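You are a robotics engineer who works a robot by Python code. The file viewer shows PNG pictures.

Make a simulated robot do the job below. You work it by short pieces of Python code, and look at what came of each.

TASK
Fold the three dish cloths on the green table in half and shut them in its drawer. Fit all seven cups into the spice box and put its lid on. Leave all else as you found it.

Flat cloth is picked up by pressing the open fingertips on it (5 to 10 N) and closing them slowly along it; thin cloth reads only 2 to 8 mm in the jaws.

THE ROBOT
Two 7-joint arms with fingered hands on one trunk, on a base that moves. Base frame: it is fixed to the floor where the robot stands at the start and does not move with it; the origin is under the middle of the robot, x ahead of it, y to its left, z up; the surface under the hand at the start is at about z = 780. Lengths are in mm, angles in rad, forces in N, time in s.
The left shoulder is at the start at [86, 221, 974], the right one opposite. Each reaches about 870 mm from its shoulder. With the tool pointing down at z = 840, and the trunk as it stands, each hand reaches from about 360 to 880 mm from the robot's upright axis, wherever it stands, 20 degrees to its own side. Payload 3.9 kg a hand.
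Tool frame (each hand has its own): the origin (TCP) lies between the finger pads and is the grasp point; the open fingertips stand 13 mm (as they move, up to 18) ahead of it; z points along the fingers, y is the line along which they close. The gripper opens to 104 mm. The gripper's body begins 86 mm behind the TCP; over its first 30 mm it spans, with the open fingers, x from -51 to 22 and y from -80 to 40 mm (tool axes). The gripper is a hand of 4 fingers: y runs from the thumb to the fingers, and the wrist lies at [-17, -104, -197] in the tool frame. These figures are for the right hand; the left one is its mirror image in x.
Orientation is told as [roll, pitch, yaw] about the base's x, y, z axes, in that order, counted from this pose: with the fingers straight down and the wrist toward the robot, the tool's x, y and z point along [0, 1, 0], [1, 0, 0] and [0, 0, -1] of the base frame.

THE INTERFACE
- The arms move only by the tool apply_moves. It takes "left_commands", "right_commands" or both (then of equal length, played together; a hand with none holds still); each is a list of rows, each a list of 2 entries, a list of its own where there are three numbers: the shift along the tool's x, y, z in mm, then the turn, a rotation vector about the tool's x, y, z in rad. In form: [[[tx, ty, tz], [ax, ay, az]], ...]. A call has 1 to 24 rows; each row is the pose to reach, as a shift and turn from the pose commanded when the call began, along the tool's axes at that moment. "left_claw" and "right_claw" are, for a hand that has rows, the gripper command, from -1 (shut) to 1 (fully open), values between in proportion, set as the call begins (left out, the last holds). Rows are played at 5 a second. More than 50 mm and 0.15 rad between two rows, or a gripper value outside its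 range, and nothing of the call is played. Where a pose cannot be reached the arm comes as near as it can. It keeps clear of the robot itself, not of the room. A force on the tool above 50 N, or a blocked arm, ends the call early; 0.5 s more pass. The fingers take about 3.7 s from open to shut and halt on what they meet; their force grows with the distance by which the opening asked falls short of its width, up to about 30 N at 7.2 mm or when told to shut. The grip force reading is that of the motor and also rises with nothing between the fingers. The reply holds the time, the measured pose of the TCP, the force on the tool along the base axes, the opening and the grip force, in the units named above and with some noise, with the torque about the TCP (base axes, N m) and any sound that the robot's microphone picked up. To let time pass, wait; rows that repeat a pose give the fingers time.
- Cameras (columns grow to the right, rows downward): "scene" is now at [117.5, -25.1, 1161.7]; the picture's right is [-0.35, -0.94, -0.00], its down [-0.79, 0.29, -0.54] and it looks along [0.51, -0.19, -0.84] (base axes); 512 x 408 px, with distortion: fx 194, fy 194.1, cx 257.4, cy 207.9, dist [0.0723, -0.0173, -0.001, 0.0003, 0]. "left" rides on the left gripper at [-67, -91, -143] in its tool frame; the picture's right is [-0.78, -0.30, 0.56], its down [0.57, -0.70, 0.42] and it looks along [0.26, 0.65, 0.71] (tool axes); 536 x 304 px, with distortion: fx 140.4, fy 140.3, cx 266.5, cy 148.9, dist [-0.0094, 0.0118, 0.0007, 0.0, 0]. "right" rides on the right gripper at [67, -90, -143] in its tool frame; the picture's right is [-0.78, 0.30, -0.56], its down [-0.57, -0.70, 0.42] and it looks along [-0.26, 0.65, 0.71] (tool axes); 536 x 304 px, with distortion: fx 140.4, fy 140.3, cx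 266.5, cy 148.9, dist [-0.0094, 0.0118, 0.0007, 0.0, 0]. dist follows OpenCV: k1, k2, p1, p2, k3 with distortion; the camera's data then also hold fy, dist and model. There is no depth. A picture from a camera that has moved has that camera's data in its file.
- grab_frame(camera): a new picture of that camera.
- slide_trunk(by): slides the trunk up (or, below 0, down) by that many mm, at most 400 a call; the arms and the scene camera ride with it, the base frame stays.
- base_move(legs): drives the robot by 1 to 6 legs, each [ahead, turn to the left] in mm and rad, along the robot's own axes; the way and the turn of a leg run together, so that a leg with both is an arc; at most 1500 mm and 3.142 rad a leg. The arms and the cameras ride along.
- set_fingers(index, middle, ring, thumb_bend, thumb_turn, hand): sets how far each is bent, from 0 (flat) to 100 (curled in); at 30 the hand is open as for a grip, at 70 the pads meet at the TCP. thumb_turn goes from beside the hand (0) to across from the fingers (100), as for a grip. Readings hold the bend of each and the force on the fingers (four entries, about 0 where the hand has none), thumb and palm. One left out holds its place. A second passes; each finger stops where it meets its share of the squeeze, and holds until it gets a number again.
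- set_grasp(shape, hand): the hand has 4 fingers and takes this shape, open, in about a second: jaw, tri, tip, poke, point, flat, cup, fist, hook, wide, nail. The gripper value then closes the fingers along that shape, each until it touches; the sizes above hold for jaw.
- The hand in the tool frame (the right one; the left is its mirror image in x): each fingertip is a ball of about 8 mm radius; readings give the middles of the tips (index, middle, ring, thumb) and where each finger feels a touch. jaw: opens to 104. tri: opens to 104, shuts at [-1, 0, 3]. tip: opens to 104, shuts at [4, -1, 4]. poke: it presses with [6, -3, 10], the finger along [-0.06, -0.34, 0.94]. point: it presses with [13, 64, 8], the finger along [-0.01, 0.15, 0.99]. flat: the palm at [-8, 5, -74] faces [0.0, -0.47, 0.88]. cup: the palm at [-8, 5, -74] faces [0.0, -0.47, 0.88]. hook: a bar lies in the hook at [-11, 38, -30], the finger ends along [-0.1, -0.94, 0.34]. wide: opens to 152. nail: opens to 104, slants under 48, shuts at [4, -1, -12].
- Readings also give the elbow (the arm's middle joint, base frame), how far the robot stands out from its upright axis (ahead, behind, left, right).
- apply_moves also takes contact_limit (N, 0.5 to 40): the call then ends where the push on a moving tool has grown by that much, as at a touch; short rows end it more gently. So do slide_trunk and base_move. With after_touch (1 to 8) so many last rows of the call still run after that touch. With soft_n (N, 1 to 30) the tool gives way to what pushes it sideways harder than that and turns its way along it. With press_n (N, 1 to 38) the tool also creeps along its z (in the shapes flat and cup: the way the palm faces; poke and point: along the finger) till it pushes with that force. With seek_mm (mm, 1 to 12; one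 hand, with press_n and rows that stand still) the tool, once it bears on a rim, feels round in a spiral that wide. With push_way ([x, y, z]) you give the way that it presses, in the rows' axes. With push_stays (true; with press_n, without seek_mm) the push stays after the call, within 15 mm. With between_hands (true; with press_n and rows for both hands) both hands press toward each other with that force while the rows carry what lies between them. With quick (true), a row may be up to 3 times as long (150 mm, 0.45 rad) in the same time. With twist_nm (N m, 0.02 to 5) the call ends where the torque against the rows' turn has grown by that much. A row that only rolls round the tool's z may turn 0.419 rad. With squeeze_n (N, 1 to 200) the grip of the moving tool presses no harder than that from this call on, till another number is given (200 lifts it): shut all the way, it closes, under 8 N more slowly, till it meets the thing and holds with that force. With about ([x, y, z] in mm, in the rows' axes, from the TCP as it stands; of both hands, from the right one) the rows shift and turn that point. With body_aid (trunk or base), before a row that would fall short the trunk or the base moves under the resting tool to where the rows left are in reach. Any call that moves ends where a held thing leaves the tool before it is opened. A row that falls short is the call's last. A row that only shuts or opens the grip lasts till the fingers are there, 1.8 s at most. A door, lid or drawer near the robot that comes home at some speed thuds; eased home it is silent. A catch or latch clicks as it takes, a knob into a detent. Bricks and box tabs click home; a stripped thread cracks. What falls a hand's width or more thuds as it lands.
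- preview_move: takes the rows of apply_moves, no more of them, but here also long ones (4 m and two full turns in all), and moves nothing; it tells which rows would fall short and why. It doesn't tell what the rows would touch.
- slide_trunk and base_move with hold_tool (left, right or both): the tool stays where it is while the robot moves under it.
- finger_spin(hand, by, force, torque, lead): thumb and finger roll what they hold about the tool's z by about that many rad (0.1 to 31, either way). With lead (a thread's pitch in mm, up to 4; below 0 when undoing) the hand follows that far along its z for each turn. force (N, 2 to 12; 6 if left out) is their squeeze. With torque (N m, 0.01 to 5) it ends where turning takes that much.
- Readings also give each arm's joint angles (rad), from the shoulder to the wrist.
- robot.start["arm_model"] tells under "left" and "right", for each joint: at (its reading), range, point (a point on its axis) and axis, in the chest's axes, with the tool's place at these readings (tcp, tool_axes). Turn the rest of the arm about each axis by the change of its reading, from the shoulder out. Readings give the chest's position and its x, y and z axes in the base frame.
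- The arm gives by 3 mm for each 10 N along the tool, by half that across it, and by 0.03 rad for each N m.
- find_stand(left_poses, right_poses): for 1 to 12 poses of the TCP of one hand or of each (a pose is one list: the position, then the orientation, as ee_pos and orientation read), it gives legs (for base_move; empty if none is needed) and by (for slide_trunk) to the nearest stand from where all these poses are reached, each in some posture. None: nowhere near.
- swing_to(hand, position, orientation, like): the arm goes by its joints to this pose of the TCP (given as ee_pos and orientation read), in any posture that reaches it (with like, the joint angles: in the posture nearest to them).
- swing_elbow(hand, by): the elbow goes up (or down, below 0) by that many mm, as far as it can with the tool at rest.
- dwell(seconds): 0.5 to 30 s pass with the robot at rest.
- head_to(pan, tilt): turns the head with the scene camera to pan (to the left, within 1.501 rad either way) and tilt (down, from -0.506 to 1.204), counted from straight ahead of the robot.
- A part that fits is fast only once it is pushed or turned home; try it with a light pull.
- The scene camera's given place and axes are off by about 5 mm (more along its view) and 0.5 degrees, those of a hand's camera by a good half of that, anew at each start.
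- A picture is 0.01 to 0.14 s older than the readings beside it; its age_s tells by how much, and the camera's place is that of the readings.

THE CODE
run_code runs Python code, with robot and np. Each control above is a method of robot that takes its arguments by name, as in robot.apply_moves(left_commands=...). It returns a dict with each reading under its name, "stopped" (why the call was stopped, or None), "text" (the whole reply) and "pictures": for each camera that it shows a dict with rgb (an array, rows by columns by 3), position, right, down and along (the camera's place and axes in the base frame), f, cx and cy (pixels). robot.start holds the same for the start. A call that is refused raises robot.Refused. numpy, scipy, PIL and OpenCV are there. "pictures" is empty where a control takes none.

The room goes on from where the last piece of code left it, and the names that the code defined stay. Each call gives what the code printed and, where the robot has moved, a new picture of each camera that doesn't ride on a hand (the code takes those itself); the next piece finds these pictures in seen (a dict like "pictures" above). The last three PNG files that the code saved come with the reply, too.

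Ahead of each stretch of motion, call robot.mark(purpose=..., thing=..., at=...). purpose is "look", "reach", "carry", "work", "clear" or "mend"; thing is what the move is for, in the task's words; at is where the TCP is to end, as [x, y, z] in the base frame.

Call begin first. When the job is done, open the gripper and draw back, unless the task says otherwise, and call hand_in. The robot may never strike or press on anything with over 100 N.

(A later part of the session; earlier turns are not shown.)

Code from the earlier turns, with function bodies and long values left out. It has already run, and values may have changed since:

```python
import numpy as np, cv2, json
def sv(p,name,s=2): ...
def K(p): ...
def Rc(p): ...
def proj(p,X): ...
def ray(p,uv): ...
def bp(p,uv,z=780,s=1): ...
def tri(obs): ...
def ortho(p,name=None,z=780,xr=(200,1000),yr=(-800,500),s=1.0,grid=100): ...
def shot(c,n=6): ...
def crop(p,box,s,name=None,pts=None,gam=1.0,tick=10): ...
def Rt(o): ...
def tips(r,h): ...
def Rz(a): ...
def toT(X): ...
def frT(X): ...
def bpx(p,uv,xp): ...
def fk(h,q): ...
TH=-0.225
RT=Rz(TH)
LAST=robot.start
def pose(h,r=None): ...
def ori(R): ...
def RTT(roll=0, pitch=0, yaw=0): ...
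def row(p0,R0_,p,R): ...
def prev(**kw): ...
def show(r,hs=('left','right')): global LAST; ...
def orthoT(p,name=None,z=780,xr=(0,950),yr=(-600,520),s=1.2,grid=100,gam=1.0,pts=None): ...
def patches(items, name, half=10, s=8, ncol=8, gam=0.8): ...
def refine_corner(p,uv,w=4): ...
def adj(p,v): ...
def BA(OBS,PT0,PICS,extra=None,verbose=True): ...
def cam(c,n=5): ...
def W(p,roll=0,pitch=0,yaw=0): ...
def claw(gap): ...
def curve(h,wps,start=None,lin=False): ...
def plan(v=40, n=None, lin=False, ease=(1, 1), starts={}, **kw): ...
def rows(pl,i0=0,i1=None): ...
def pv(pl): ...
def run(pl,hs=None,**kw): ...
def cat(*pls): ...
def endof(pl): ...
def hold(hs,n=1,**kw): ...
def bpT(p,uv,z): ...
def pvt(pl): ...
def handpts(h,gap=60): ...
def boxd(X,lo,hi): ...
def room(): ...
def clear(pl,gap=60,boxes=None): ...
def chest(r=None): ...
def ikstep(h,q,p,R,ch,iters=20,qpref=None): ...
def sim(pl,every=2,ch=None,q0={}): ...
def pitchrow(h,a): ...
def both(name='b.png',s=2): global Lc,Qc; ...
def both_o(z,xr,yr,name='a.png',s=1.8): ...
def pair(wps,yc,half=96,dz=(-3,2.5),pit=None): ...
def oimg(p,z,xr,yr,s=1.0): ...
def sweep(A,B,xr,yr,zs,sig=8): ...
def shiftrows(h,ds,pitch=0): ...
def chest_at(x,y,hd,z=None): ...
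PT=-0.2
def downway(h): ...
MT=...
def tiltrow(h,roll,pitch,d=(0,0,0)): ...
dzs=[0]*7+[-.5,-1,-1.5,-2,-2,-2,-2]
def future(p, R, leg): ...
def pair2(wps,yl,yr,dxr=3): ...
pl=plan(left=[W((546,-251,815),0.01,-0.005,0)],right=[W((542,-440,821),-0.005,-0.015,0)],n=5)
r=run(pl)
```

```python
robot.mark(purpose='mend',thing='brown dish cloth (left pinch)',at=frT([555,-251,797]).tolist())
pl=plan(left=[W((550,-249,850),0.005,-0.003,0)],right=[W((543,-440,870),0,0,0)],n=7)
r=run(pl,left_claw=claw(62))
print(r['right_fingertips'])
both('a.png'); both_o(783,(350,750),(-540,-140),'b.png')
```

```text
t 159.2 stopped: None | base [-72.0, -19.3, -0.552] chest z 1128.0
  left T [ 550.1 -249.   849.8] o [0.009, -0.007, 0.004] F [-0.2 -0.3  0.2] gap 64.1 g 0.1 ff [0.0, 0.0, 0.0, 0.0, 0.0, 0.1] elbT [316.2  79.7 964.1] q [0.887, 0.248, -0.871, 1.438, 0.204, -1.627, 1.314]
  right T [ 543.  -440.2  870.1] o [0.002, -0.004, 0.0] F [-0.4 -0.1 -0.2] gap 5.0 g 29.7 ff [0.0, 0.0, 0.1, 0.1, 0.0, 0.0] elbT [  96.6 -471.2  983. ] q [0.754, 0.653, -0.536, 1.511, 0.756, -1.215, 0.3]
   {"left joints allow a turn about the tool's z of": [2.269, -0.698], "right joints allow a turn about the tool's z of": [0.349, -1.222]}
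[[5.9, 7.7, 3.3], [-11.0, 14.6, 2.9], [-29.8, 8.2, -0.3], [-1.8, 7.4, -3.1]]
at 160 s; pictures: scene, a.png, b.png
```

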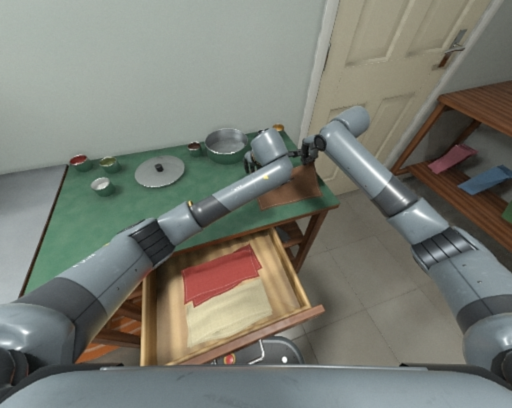

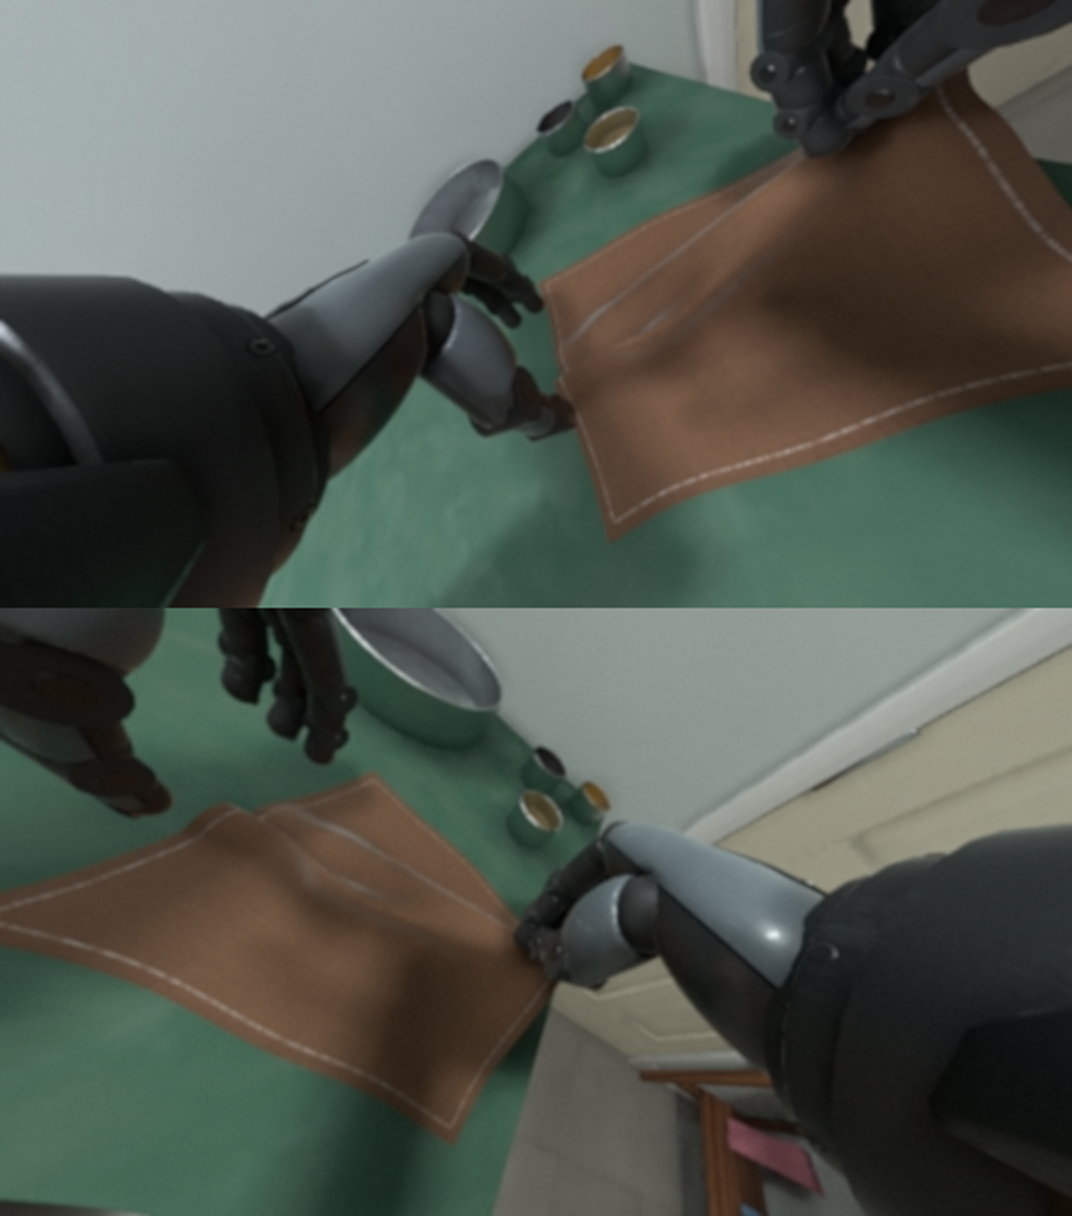

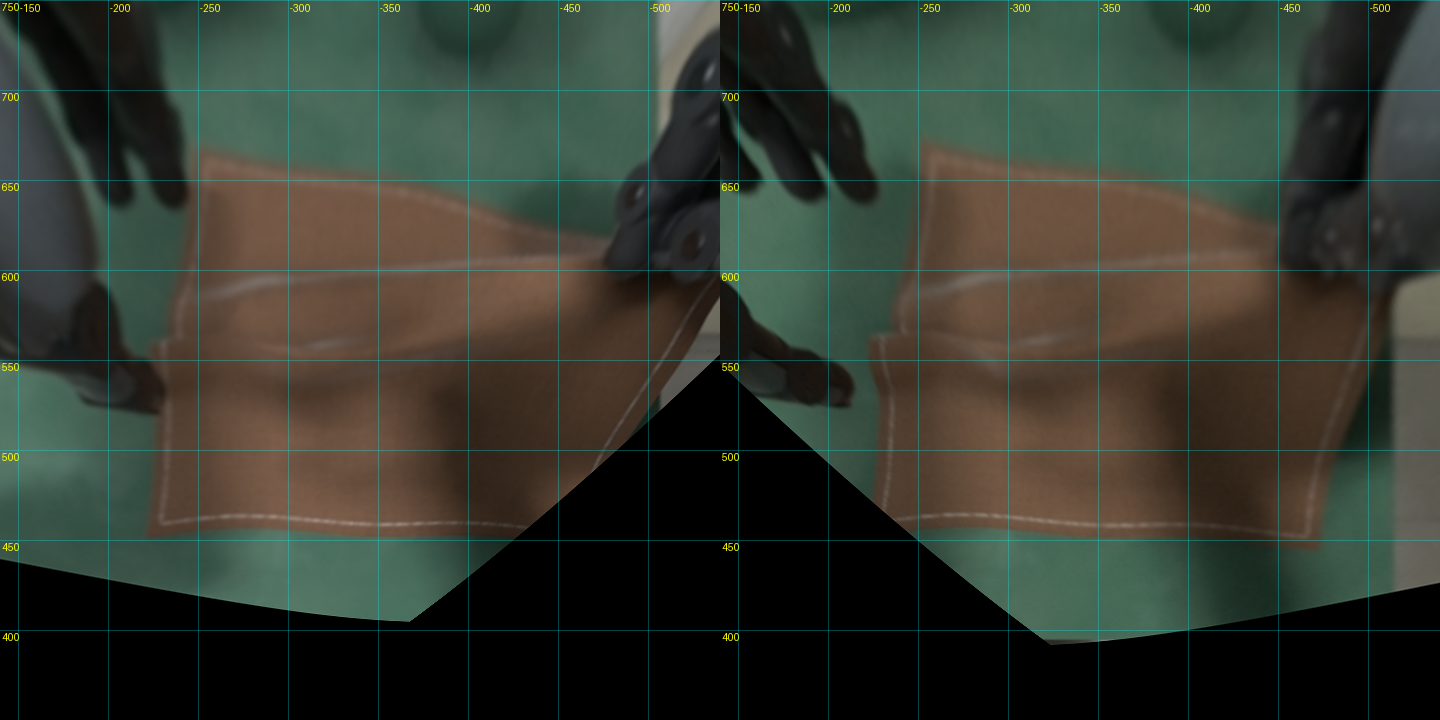

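```python
pl=plan(left=[W((541,-258,830),0,-0.17,0),W((540,-259,801),0,PT,0)],right=[W((543,-446,852),0,0,0),W((542,-452,838),0,0,0)],n=8)
if pv(pl):
    r=run(pl,left_claw=claw(98))
    r=hold(['left'],6,press_n=6,push_way=downway('left'))
    if r['left_force'][2]>4:
        s=np.array([.05,.16,.3,.45,.6,.75,.87,.96,1])
        r=show(robot.apply_moves(left_commands=shiftrows('left',[(-46*u,0,0) for u in s]),press_n=6,push_way=downway('left')))
    both('a.png'); both_o(783,(350,750),(-540,-140),'b.png')
```

```text
preview 8 every row is in reach
t 161.6 stopped: None | base [-72.0, -19.3, -0.552] chest z 1128.5
  left T [ 540.  -259.5  800.8] o [-0.005, -0.194, -0.002] F [-0.1  0.2  0.6] gap 93.2 g 0.1 ff [0.1, 0.0, 0.1, 0.0, 0.0, 0.1] elbT [300.5  90.2 943.2] q [0.805, 0.251, -1.042, 1.421, -0.021, -1.497, 1.489]
  right T [ 542.5 -451.9  837.4] o [-0.0, -0.002, 0.0] F [-0.4 -0.1  0.1] gap 4.9 g 30.1 ff [0.0, 0.0, 0.0, 0.0, 0.1, 0.0] elbT [  90.8 -468.4  974.9] q [0.721, 0.642, -0.55, 1.456, 0.747, -1.141, 0.264]
   {"left joints allow a turn about the tool's z of": [2.618, -0.873], "right joints allow a turn about the tool's z of": [0.873, -1.047]}
t 163.2 stopped: None | base [-72.0, -19.3, -0.552] chest z 1128.5
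  left T [ 539.5 -259.5  799.2] o [-0.007, -0.189, -0.002] F [0.6 0.4 5.9] gap 93.1 g 0.0 ff [0.1, 0.1, 0.1, 0.1, 0.1, 0.1] elbT [299.6  90.1 942. ] q [0.803, 0.25, -1.04, 1.415, -0.017, -1.491, 1.485]
   {"left joints allow a turn about the tool's z of": [2.618, -0.873]}
t 165.5 stopped: None | base [-72.0, -19.3, -0.552] chest z 1128.5
  left T [ 494.5 -259.2  799.6] o [-0.009, -0.189, -0.002] F [2.9 0.4 7.3] gap 87.1 g 0.1 ff [0.1, 0.1, 0.0, 0.0, 0.0, 0.0] elbT [285.8  96.1 927.1] q [0.737, 0.241, -1.066, 1.539, -0.079, -1.592, 1.511]
  right T [ 542.4 -451.5  838. ] o [0.0, -0.004, 0.0] F [-0.4 -0.2  0.2] gap 4.9 g 30.1 ff [0.1, 0.0, 0.0, 0.1, 0.1, 0.0] elbT [  90.8 -468.4  974.9] q [0.721, 0.642, -0.548, 1.456, 0.747, -1.141, 0.264]
   {"left joints allow a turn about the tool's z of": [3.142, -1.047]}
at 166 s; pictures: scene, a.png, b.png
```

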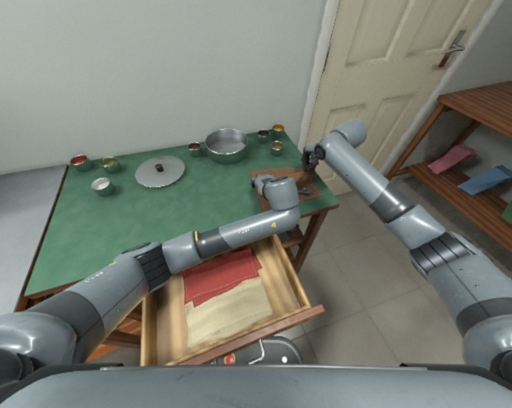

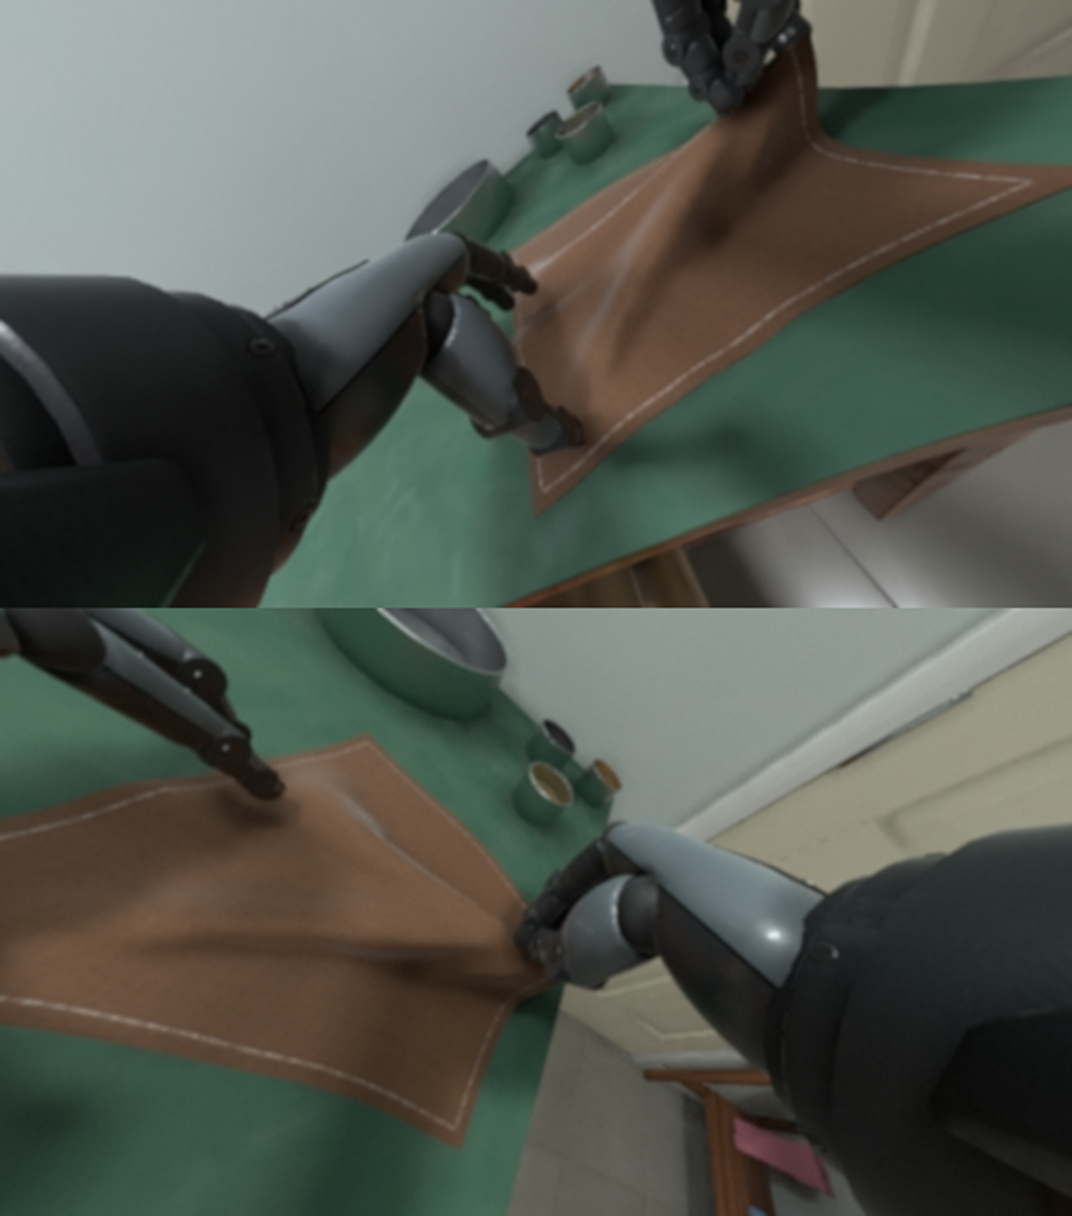

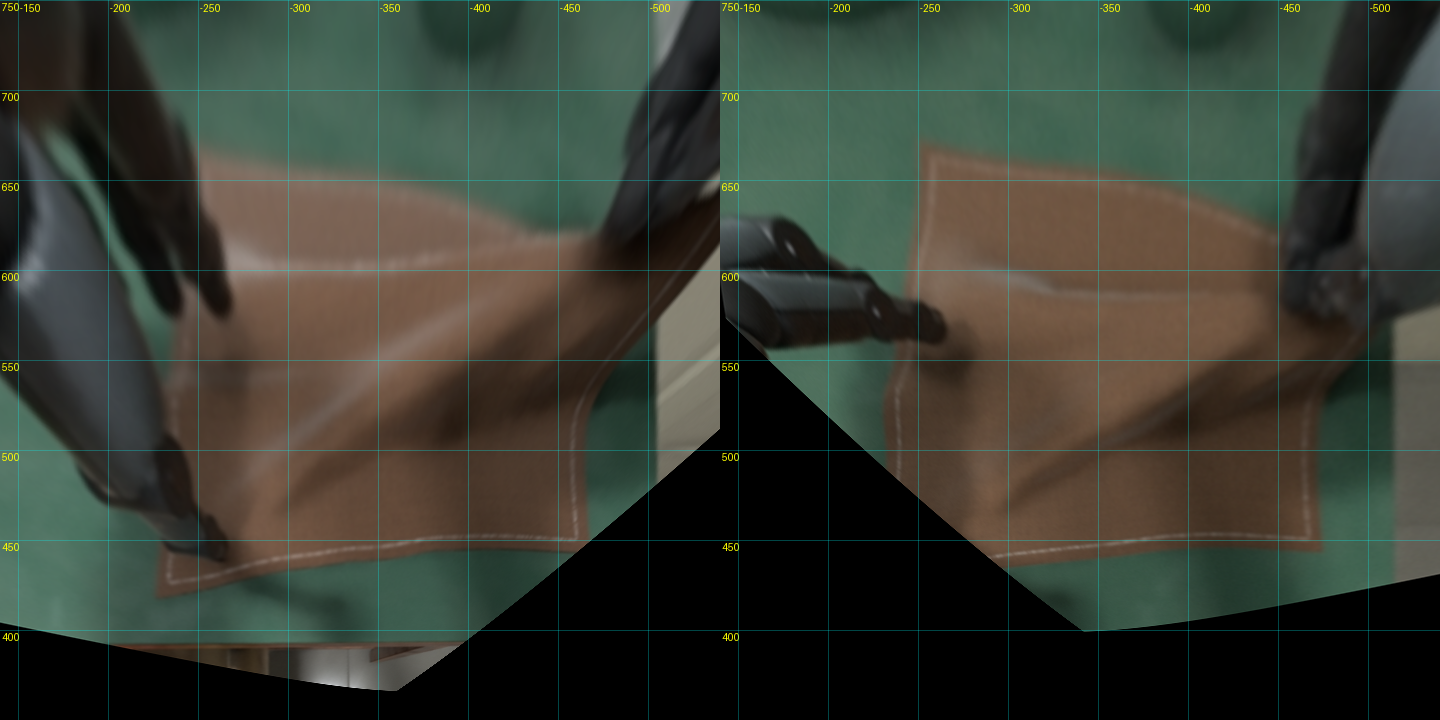

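```python
pl=plan(left=[W((499,-260,822),0,-0.16,0),W((541,-265,826),0.005,-0.02,-0.04),W((550,-266,798),0.012,0.014,-0.06)],v=17)
if pv(pl):
    r=run(pl,left_claw=claw(62))
    r=hold(['left'],7,press_n=6)
    print(MT(r),r['left_fingertips'])
    both('a.png'); both_o(783,(350,750),(-540,-140),'b.png')
```

```text
preview 8 every row is in reach
t 170.0 stopped: None | base [-72.0, -19.3, -0.552] chest z 1128.5
  left T [ 549.3 -265.5  794.4] o [0.019, 0.006, -0.058] F [-0.3  0.   0.4] gap 61.6 g 0.0 ff [0.0, 0.0, 0.0, 0.0, 0.1, 0.0] elbT [303.7  68.6 953.1] q [0.855, 0.19, -0.922, 1.295, 0.171, -1.478, 1.293]
   {"left joints allow a turn about the tool's z of": [2.094, -0.698]}
t 171.6 stopped: None | base [-72.0, -19.3, -0.552] chest z 1128.5
  left T [ 550.2 -265.6  790.6] o [0.019, -0.005, -0.056] F [-0.1  1.1  5.7] gap 61.4 g 0.1 ff [0.0, 0.1, 0.1, 0.0, 0.0, 0.0] elbT [301.6  67.8 952. ] q [0.852, 0.187, -0.927, 1.285, 0.159, -1.464, 1.3]
   {"left joints allow a turn about the tool's z of": [1.92, -0.698]}
{'left': [0.08, -0.21, 0.05], 'right': [0.05, -0.05, 0.02]} [[-9.4, 38.6, 3.6], [10.4, 38.7, 4.3], [32.8, 39.6, 0.9], [0.0, -40.4, 3.7]]
at 172 s; pictures: scene, a.png, b.png
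```

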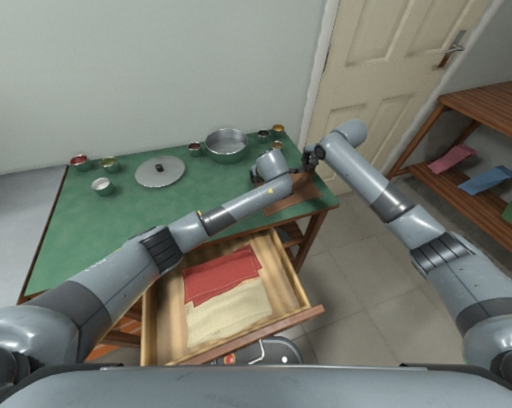

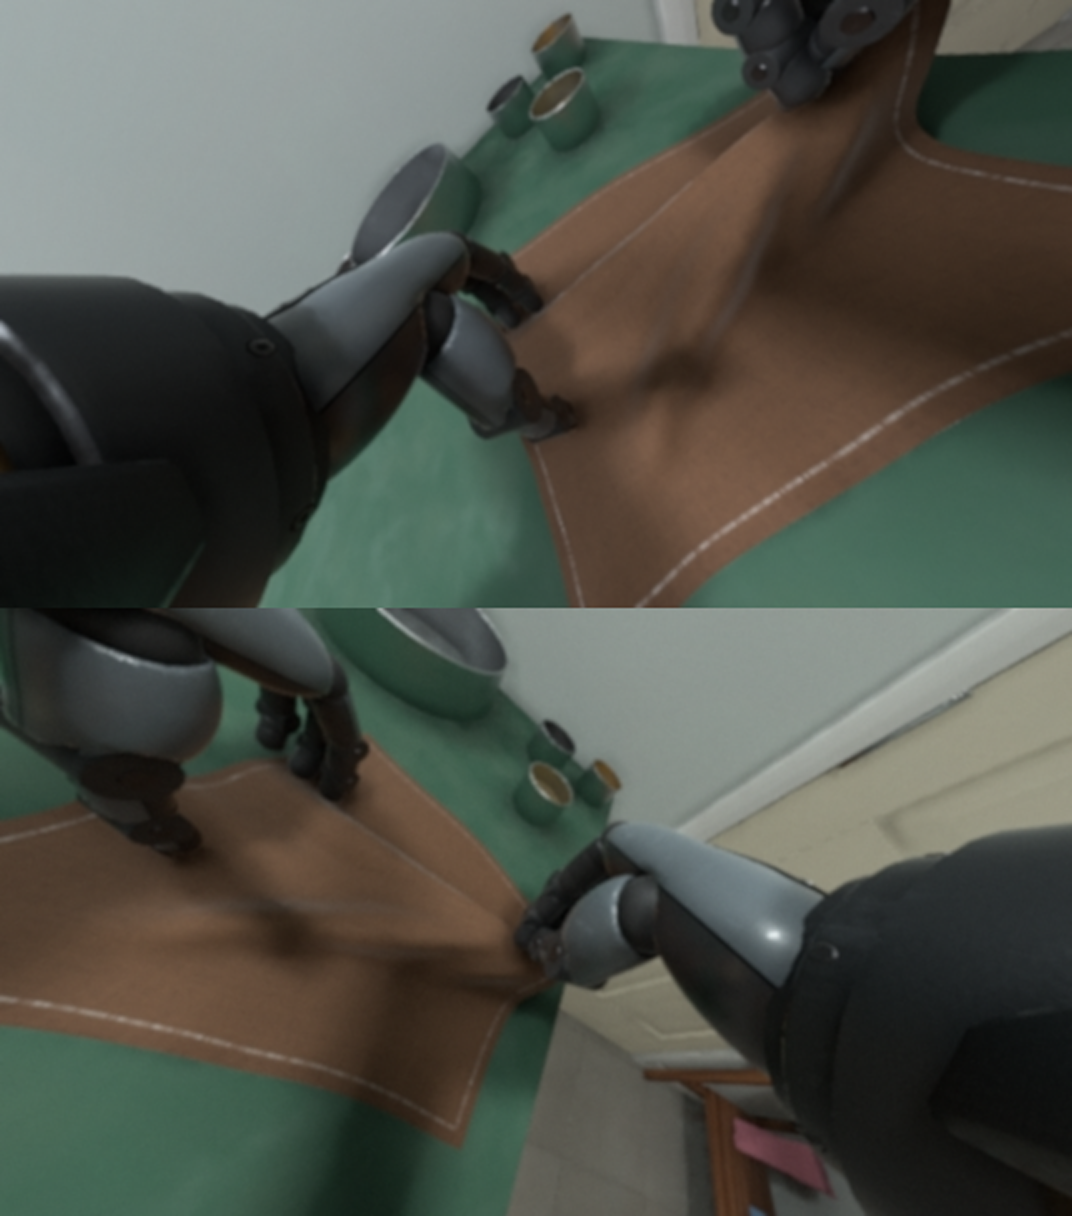

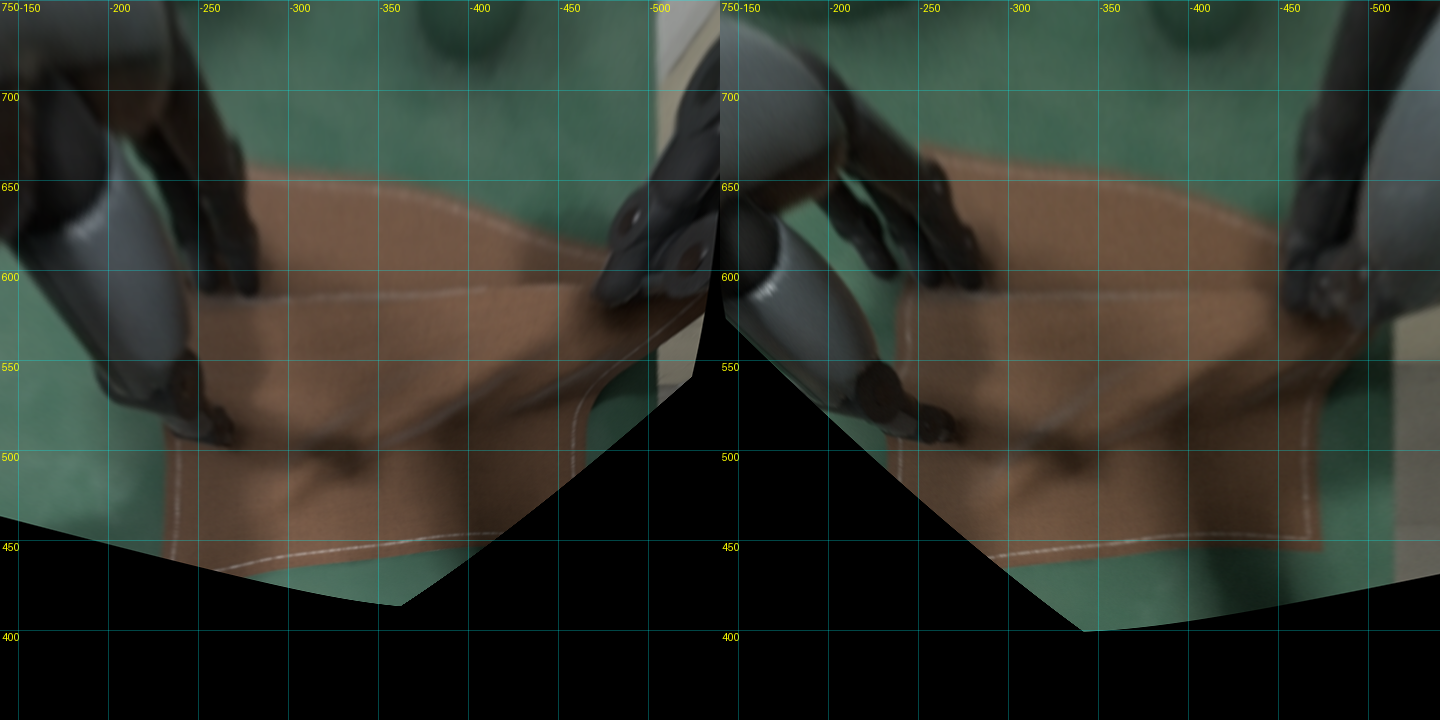

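```python
import inspect
print(dzs)
both('a.png')
print(LAST['text'])
```

```text
[0, 0, 0, 0, 0, 0, 0, -0.5, -1, -1.5, -2, -2, -2, -2]
clock: 171.6
left_ee_pos: [477.1, -381.7, 790.6]
left_orientation: [0.019, -0.005, -0.281]
left_force: [0.2, 1.1, 5.7]
left_mean force: [0.14, 0.5, 4.19]
left_moment: [0.03, -0.22, 0.05]
left_finger_gap: 61.4
left_grip_force: 0.1
left_shape: jaw
left_bend: [46.0, 46.0, 46.0, 47.0, 99.0]
left_finger forces: [0.0, 0.1, 0.1, 0.0, 0.0, 0.0]
left_fingertips: [[-9.4, 38.6, 3.6], [10.4, 38.7, 4.3], [32.8, 39.6, 0.9], [0.0, -40.4, 3.7]]
left_joint angles: [0.852, 0.187, -0.927, 1.285, 0.159, -1.464, 1.3]
left_elbow: [309.1, -1.2, 952.0]
right_ee_pos: [427.7, -561.0, 838.2]
right_orientation: [0.0, -0.004, -0.225]
right_force: [-0.7, -0.2, 0.5]
right_mean force: [-0.63, -0.03, 0.35]
right_moment: [0.04, -0.06, 0.02]
right_finger_gap: 4.9
right_grip_force: 30.2
right_shape: jaw
right_bend: [71.0, 65.0, 70.0, 79.0, 100.0]
right_finger forces: [0.1, 0.1, 0.0, 0.1, 0.0, 0.0]
right_fingertips: [[7.2, 6.7, 2.1], [-11.0, 14.6, 2.9], [-29.8, 8.2, -0.3], [-3.6, 7.3, -3.2]]
right_joint angles: [0.721, 0.642, -0.548, 1.456, 0.747, -1.141, 0.264]
right_elbow: [-16.0, -476.9, 974.9]
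left joints allow a turn about the tool's z of: [1.92, -0.698]
trunk travel left (down, up): [-581.0, 359.0]
robot x, y, heading: [-72.0, -19.3, -0.552]
stands out: [760.0, 240.0, 300.0, 440.0]
chest position: [-70.7, -22.1, 1128.5]
chest axes: [[0.85, -0.5268, 0.0006], [0.5268, 0.85, -0.0001], [-0.0004, 0.0004, 1.0]]
head pan, tilt: [-0.002, 0.902]
at 172 s; pictures: a.png
```

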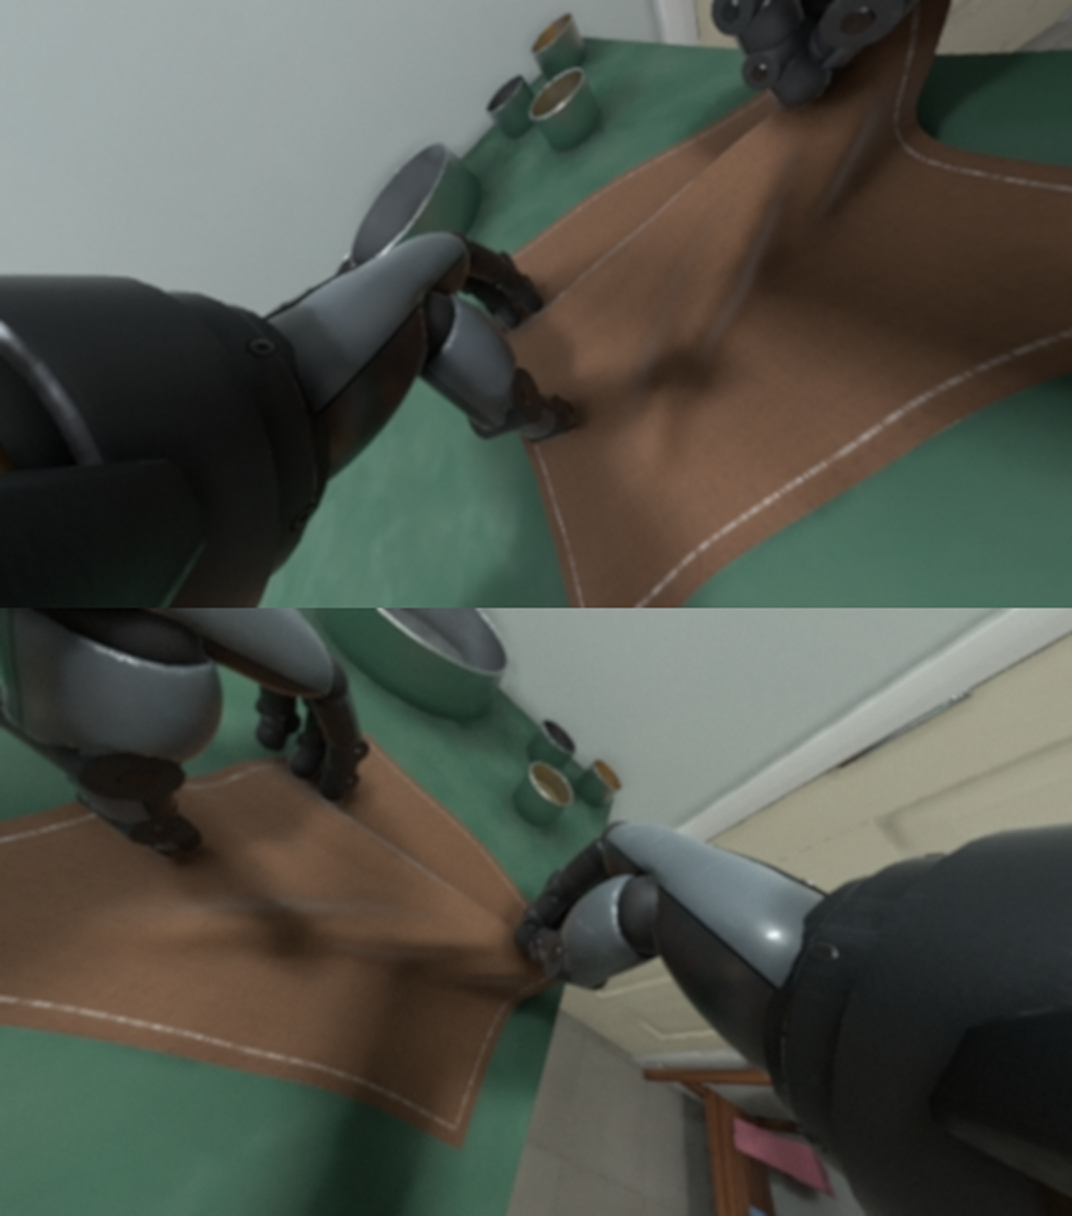

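```python
robot.mark(purpose='reach',thing='brown dish cloth',at=pose('left')[0].tolist())
r=show(robot.apply_moves(left_commands=[tiltrow('left',0,0.008,(0,0,z)) for z in dzs],press_n=6,left_claw=-1))
print(r['left_fingertips'],r['left_bend'],MT(r))
both('a.png')
```

```text
t 174.9 stopped: None | base [-72.0, -19.3, -0.552] chest z 1128.4
  left T [ 549.1 -266.4  791.3] o [0.014, 0.007, -0.058] F [ 0.  -0.1  5. ] gap 25.9 g 0.0 ff [0.0, 0.0, 0.1, 0.1, 0.7, 0.0] elbT [301.6  67.8 952. ] q [0.85, 0.185, -0.918, 1.288, 0.168, -1.466, 1.295]
  right T [ 542.1 -451.8  838.3] o [0.0, -0.004, 0.0] F [-0.4 -0.5  0.2] gap 4.9 g 30.1 ff [0.0, 0.0, 0.0, 0.0, 0.1, 0.0] elbT [  90.8 -468.4  974.9] q [0.721, 0.642, -0.548, 1.457, 0.747, -1.141, 0.264]
   {"left joints allow a turn about the tool's z of": [1.92, -0.698]}
[[-10.1, 32.1, 3.5], [10.8, 38.2, 3.8], [29.2, 0.6, -0.4], [-0.5, -7.6, 2.7]] [51.0, 47.0, 72.0, 74.0, 100.0] {'left': [-0.02, -0.13, 0.0], 'right': [0.07, -0.04, 0.03]}
at 175 s; pictures: scene, a.png
```

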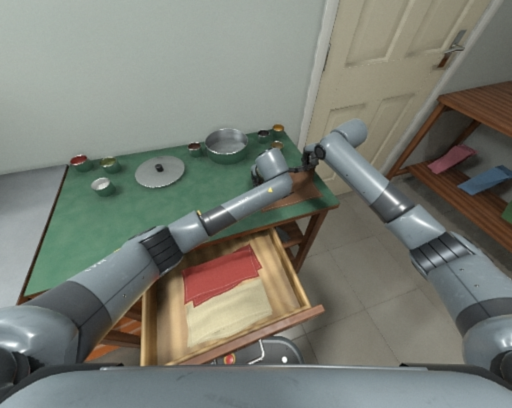

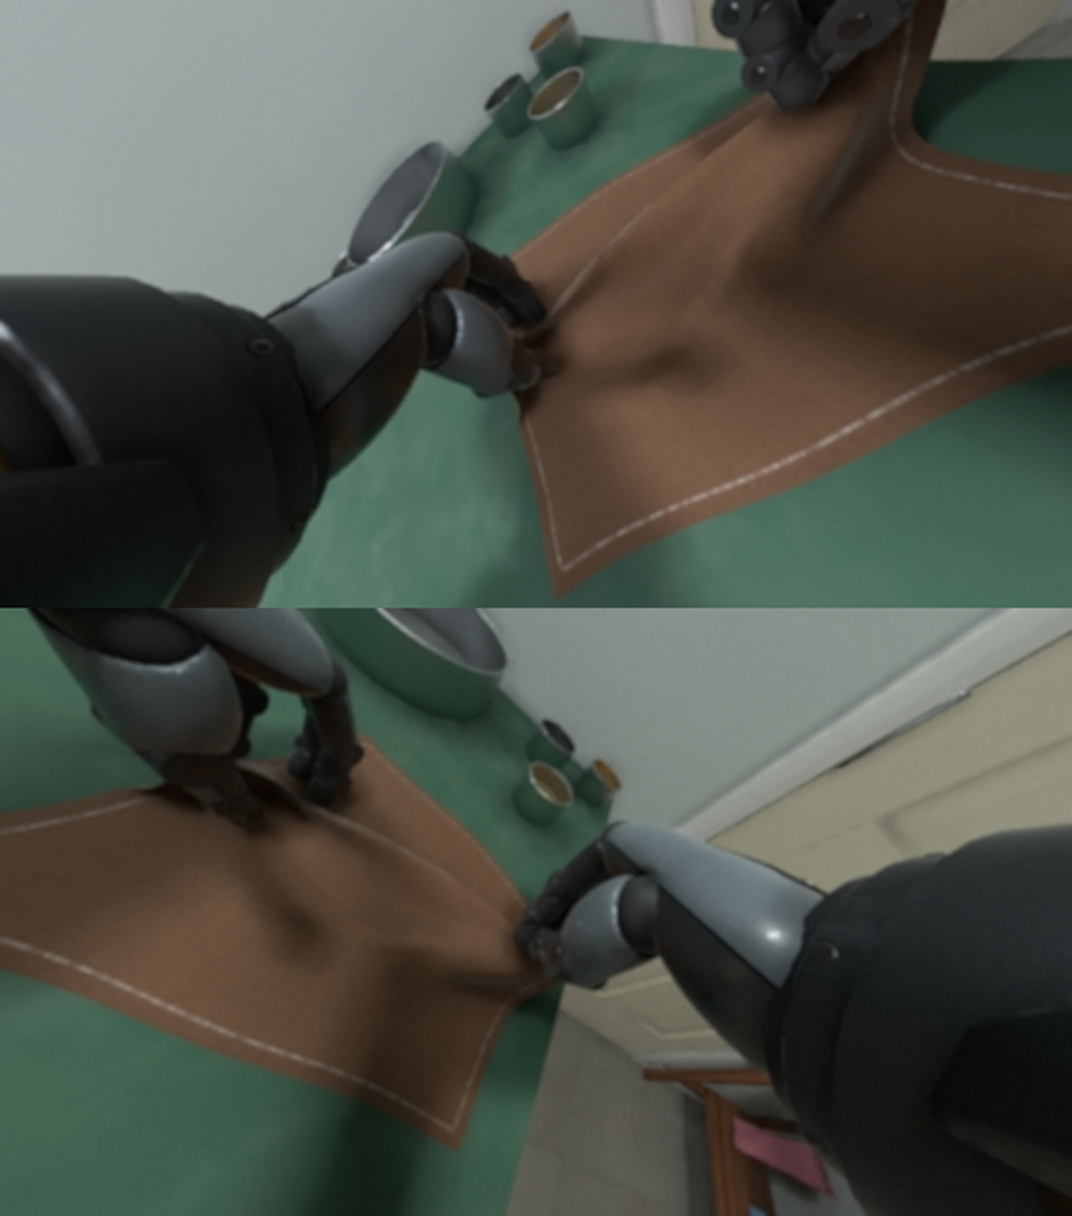

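```python
r=show(robot.apply_moves(left_commands=[tiltrow('left',0,0,(0,0,z)) for z in [0.3,0.6,0.9,1.2,1.5,1.5]],left_claw=-1))
print(r['left_fingertips'],r['left_bend'],MT(r))
both('a.png')
```

```text
t 176.7 stopped: None | base [-72.0, -19.3, -0.552] chest z 1128.5
  left T [ 549.2 -266.3  791.1] o [0.016, 0.011, -0.056] F [-0.7  0.1  3.3] gap 14.9 g 29.2 ff [0.0, 0.1, 0.0, 0.0, 0.0, 0.0] elbT [301.7  66.8 953. ] q [0.852, 0.183, -0.918, 1.285, 0.171, -1.47, 1.292]
  right T [ 542.3 -451.4  838.1] o [0.002, -0.004, 0.0] F [0.1 0.9 0. ] gap 4.9 g 30.3 ff [0.1, 0.0, 0.1, 0.0, 0.1, 0.0] elbT [  90.8 -468.4  974.9] q [0.721, 0.642, -0.548, 1.457, 0.747, -1.141, 0.264]
   {"left joints allow a turn about the tool's z of": [1.92, -0.698]}
[[-8.3, 25.1, 4.5], [10.6, 30.6, 2.9], [32.2, 22.7, -1.5], [-0.2, 14.7, -2.7]] [57.0, 53.0, 59.0, 70.0, 100.0] {'left': [0.02, -0.14, 0.03], 'right': [-0.01, 0.01, -0.01]}
at 177 s; pictures: scene, a.png
```

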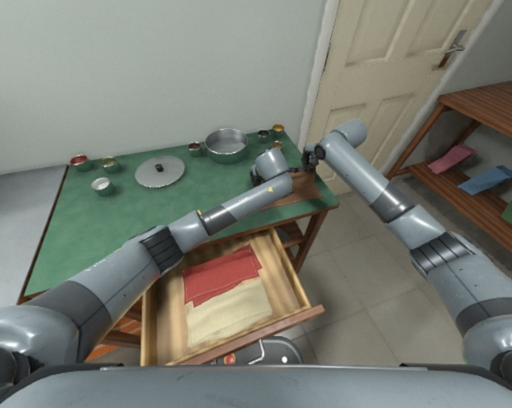

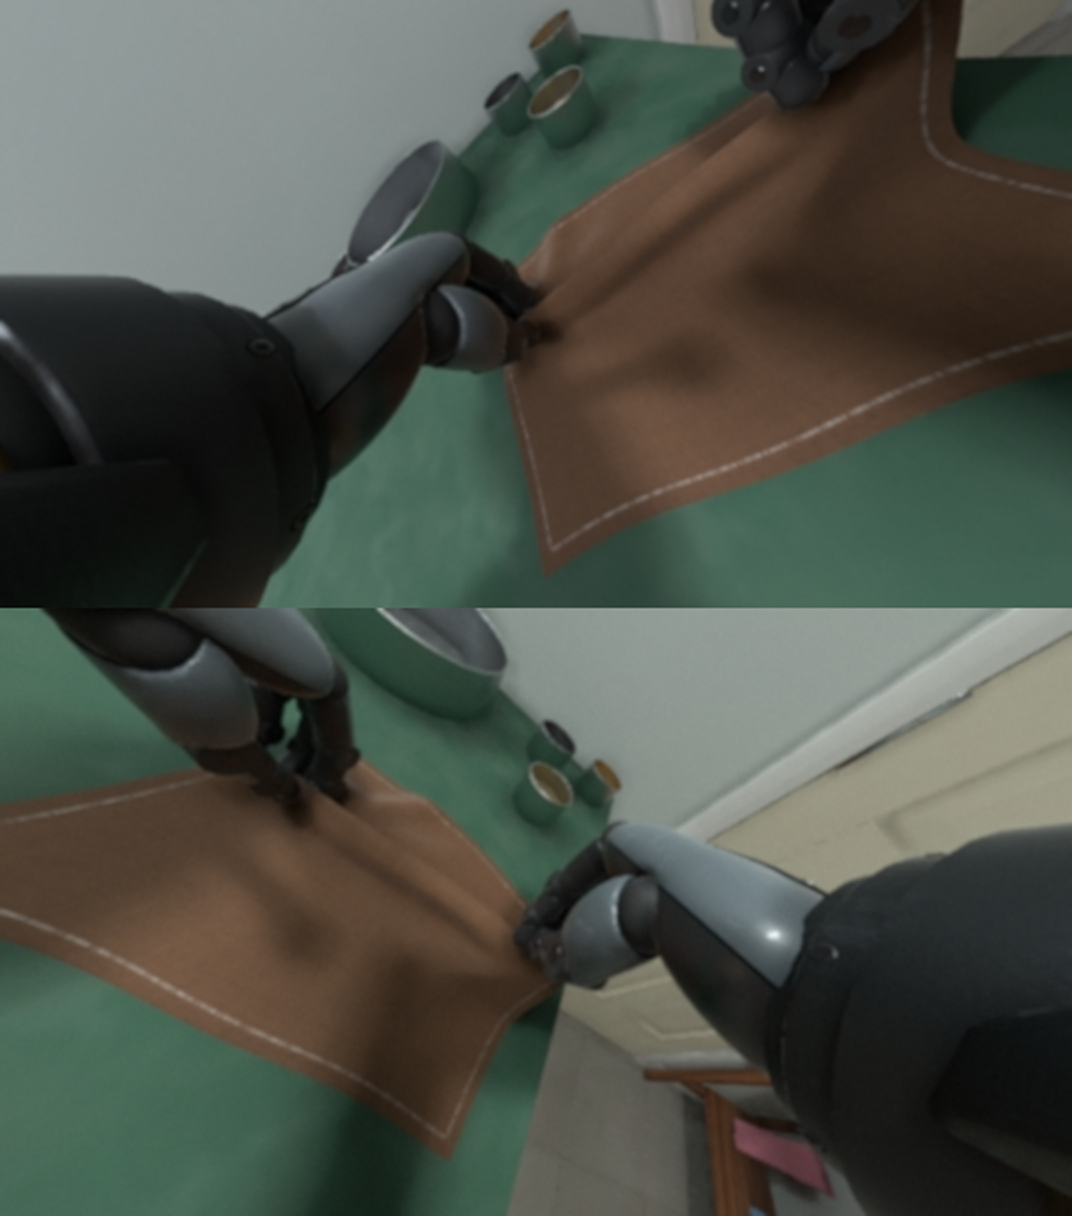

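```python
robot.mark(purpose='work',thing='brown dish cloth',at=frT(np.array([530,-265,857.])).tolist())
pl=plan(v=18,left=[W((545,-266,812),0,0,-0.03),W((531,-265,857),0,0,0)],right=[W((542,-451.5,845)),W((542,-451,862.5))])
r=run(pl)
print(r['left_fingertips'],r['left_bend'],MT(r))
both('a.png')
```

```text
t 178.4 stopped: None | base [-72.0, -19.3, -0.552] chest z 1127.8
  left T [ 531.3 -265.1  856.1] o [-0.002, 0.005, -0.005] F [-0.3 -2.7 -0.2] gap 12.8 g 30.1 ff [0.0, 0.0, 0.0, 0.0, 0.0, 0.1] elbT [316.   71.3 967. ] q [0.906, 0.227, -0.895, 1.456, 0.225, -1.658, 1.347]
  right T [ 542.4 -451.3  862.6] o [-0.004, 0.007, 0.001] F [-0.8  2.9  0.6] gap 4.9 g 29.9 ff [0.1, 0.1, 0.0, 0.1, 0.0, 0.0] elbT [  96.6 -471.3  983. ] q [0.754, 0.656, -0.534, 1.48, 0.768, -1.204, 0.271]
   {"left joints allow a turn about the tool's z of": [2.443, -0.698], "right joints allow a turn about the tool's z of": [0.175, -1.222]}
[[-8.8, 26.2, 3.6], [10.9, 27.7, 2.8], [32.4, 23.0, -0.2], [0.0, 16.3, -4.0]] [56.0, 55.0, 58.0, 70.0, 100.0] {'left': [0.02, -0.02, -0.05], 'right': [-0.0, -0.08, -0.01]}
at 179 s; pictures: scene, a.png
```

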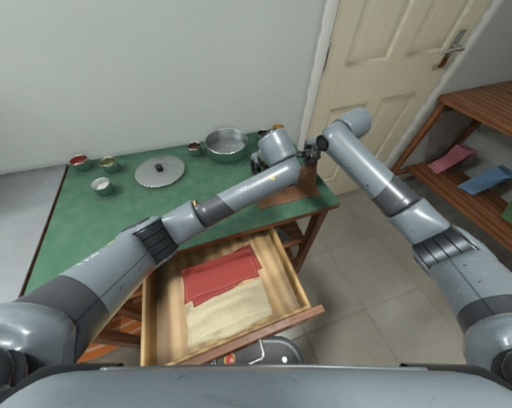

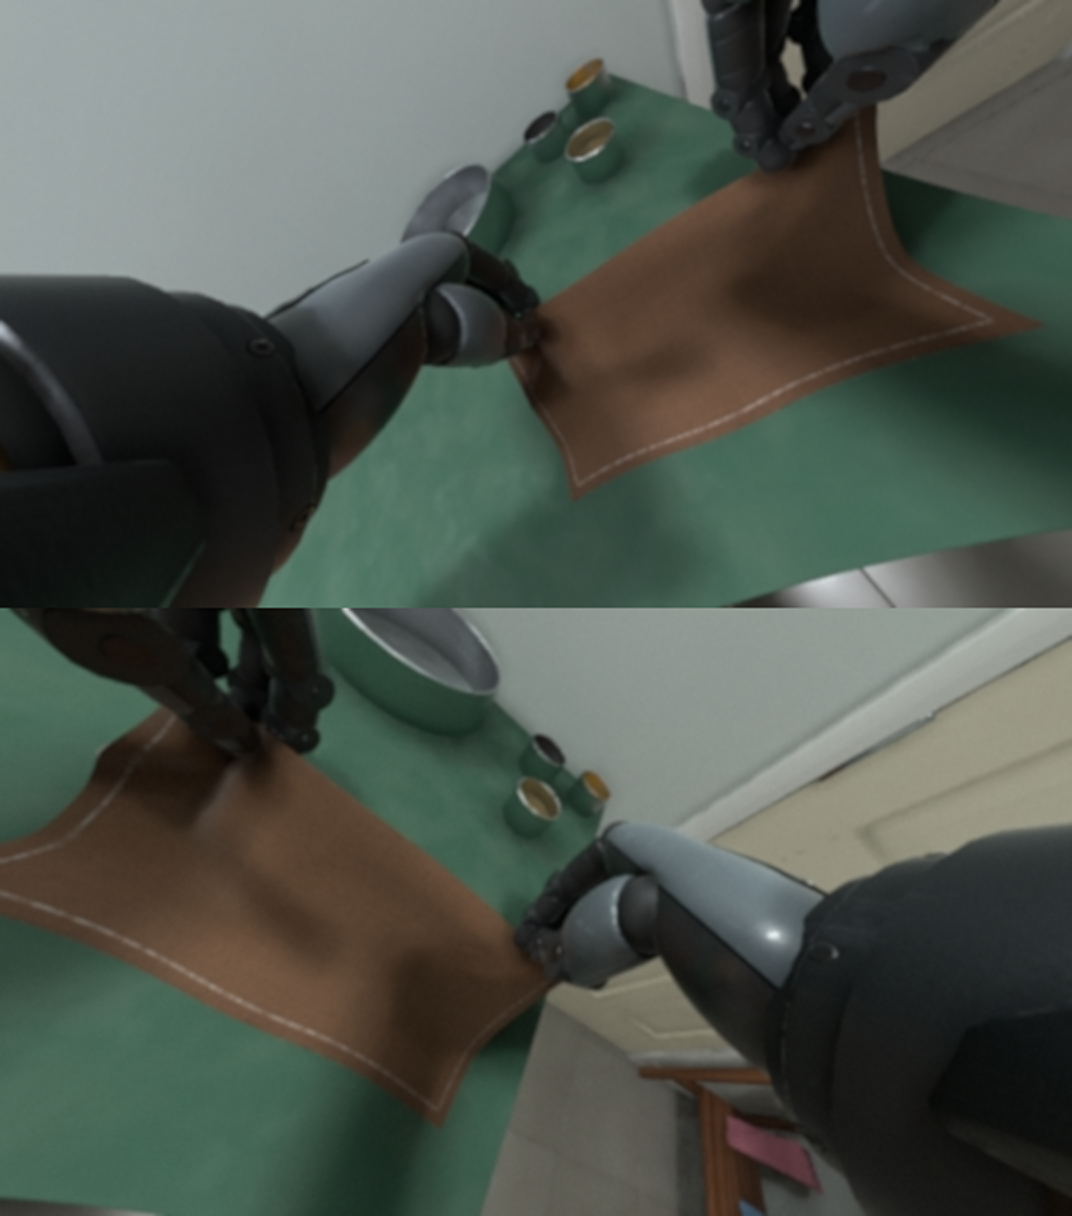

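```python
leg=[-110,TH-LAST['robot x, y, heading'][2]]; print(leg)
fin=dict(left=W((420-10,-37+91,935-3)),right=W((420+2,-37-91,935+2.5)))
pre={h:future(*fin[h],leg) for h in fin}
for h in pre: print(h,toT(pre[h][0]),ori(RT.T@pre[h][1]))
pl=plan(v=35,left=[W((527,-258,905),0,0,-0.05),pre['left']],right=[W((530,-440,910),0,0,-0.05),pre['right']])
print(len(pl['left']),pvt(pl))
print([round(float(np.linalg.norm(a[0]-b[0]))) for a,b in zip(pl['left'],pl['right'])])
print([ (toT(a[0]).round().tolist()) for a in pl['left']])
```

```text
[-110, 0.32700000000000007]
left [ 509.9 -155.2  932. ] [ 0.   0.  -0.3]
right [ 462.8 -331.4  937.5] [ 0.   0.  -0.3]
8 every row is in reach
[186, 184, 181, 179, 179, 180, 181, 182]
[[530.0, -265.0, 869.0], [528.0, -262.0, 893.0], [526.0, -254.0, 909.0], [523.0, -240.0, 919.0], [519.0, -218.0, 926.0], [515.0, -190.0, 930.0], [511.0, -166.0, 932.0], [510.0, -155.0, 932.0]]
at 179 s; pictures: scene
```

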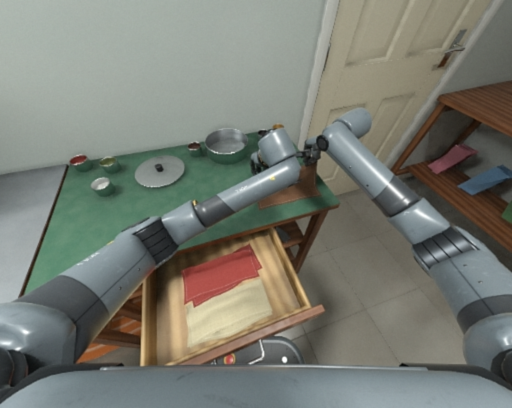

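```python
pl=plan(v=35,left=[W((526,-257,905),0,0,-0.05),pre['left']],right=[W((529,-441,910),0,0,-0.05),pre['right']])
robot.mark(purpose='carry',thing='brown dish cloth',at=fin['left'][0].tolist())
r=run(pl)
if not r['stopped']:
    r=show(robot.base_move(legs=[leg]))
print(r['left_fingertips'],r['right_fingertips'])
both('a.png')
S=cam('scene',3); crop(S,(130,110,350,370),4,'b.png')
```

```text
t 180.7 stopped: None | base [-72.0, -19.3, -0.552] chest z 1127.7
  left T [ 510.  -154.6  931.9] o [0.0, 0.002, -0.326] F [-0.1 -0.8  0. ] gap 12.8 g 30.0 ff [0.0, 0.0, 0.0, 0.0, 0.0, 0.1] elbT [317.4 185.8 960.9] q [0.723, 0.562, -0.674, 2.014, 0.426, -1.717, 0.986]
  right T [ 462.7 -331.8  937.5] o [-0.002, 0.003, -0.328] F [-0.4  0.7  0.2] gap 4.7 g 30.0 ff [0.0, 0.0, 0.1, 0.0, 0.1, 0.0] elbT [  89.9 -460.4  964.9] q [0.702, 0.614, -0.604, 2.007, 0.473, -1.684, 0.916]
   {"left joints allow a turn about the tool's z of": [4.014, -0.524], "right joints allow a turn about the tool's z of": [0.349, -3.84]}
t 182.7 stopped: None | base [-170.4, 16.2, -0.225] chest z 1127.8
  left T [409.9  53.6 931.8] o [0.001, 0.004, -0.0] F [-0.3 -0.7  0.1] gap 12.8 g 29.9 ff [0.0, 0.1, 0.0, 0.1, 0.0, 0.1] elbT [119.  314.4 961. ] q [0.724, 0.56, -0.674, 2.012, 0.424, -1.717, 0.984]
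  right T [ 421.4 -128.8  936.5] o [0.0, 0.002, -0.002] F [-0.6  0.3  0. ] gap 4.9 g 30.2 ff [0.0, 0.0, 0.0, 0.1, 0.0, 0.0] elbT [ 109.4 -369.8  964. ] q [0.698, 0.614, -0.606, 2.009, 0.469, -1.684, 0.916]
[[-8.8, 26.2, 3.6], [10.9, 27.7, 2.8], [32.4, 23.0, -0.2], [0.2, 17.5, -4.8]] [[7.4, 6.3, 2.3], [-11.0, 14.6, 2.9], [-29.8, 8.2, -0.3], [-3.6, 7.3, -3.2]]
at 184 s; pictures: scene, a.png, b.png
```

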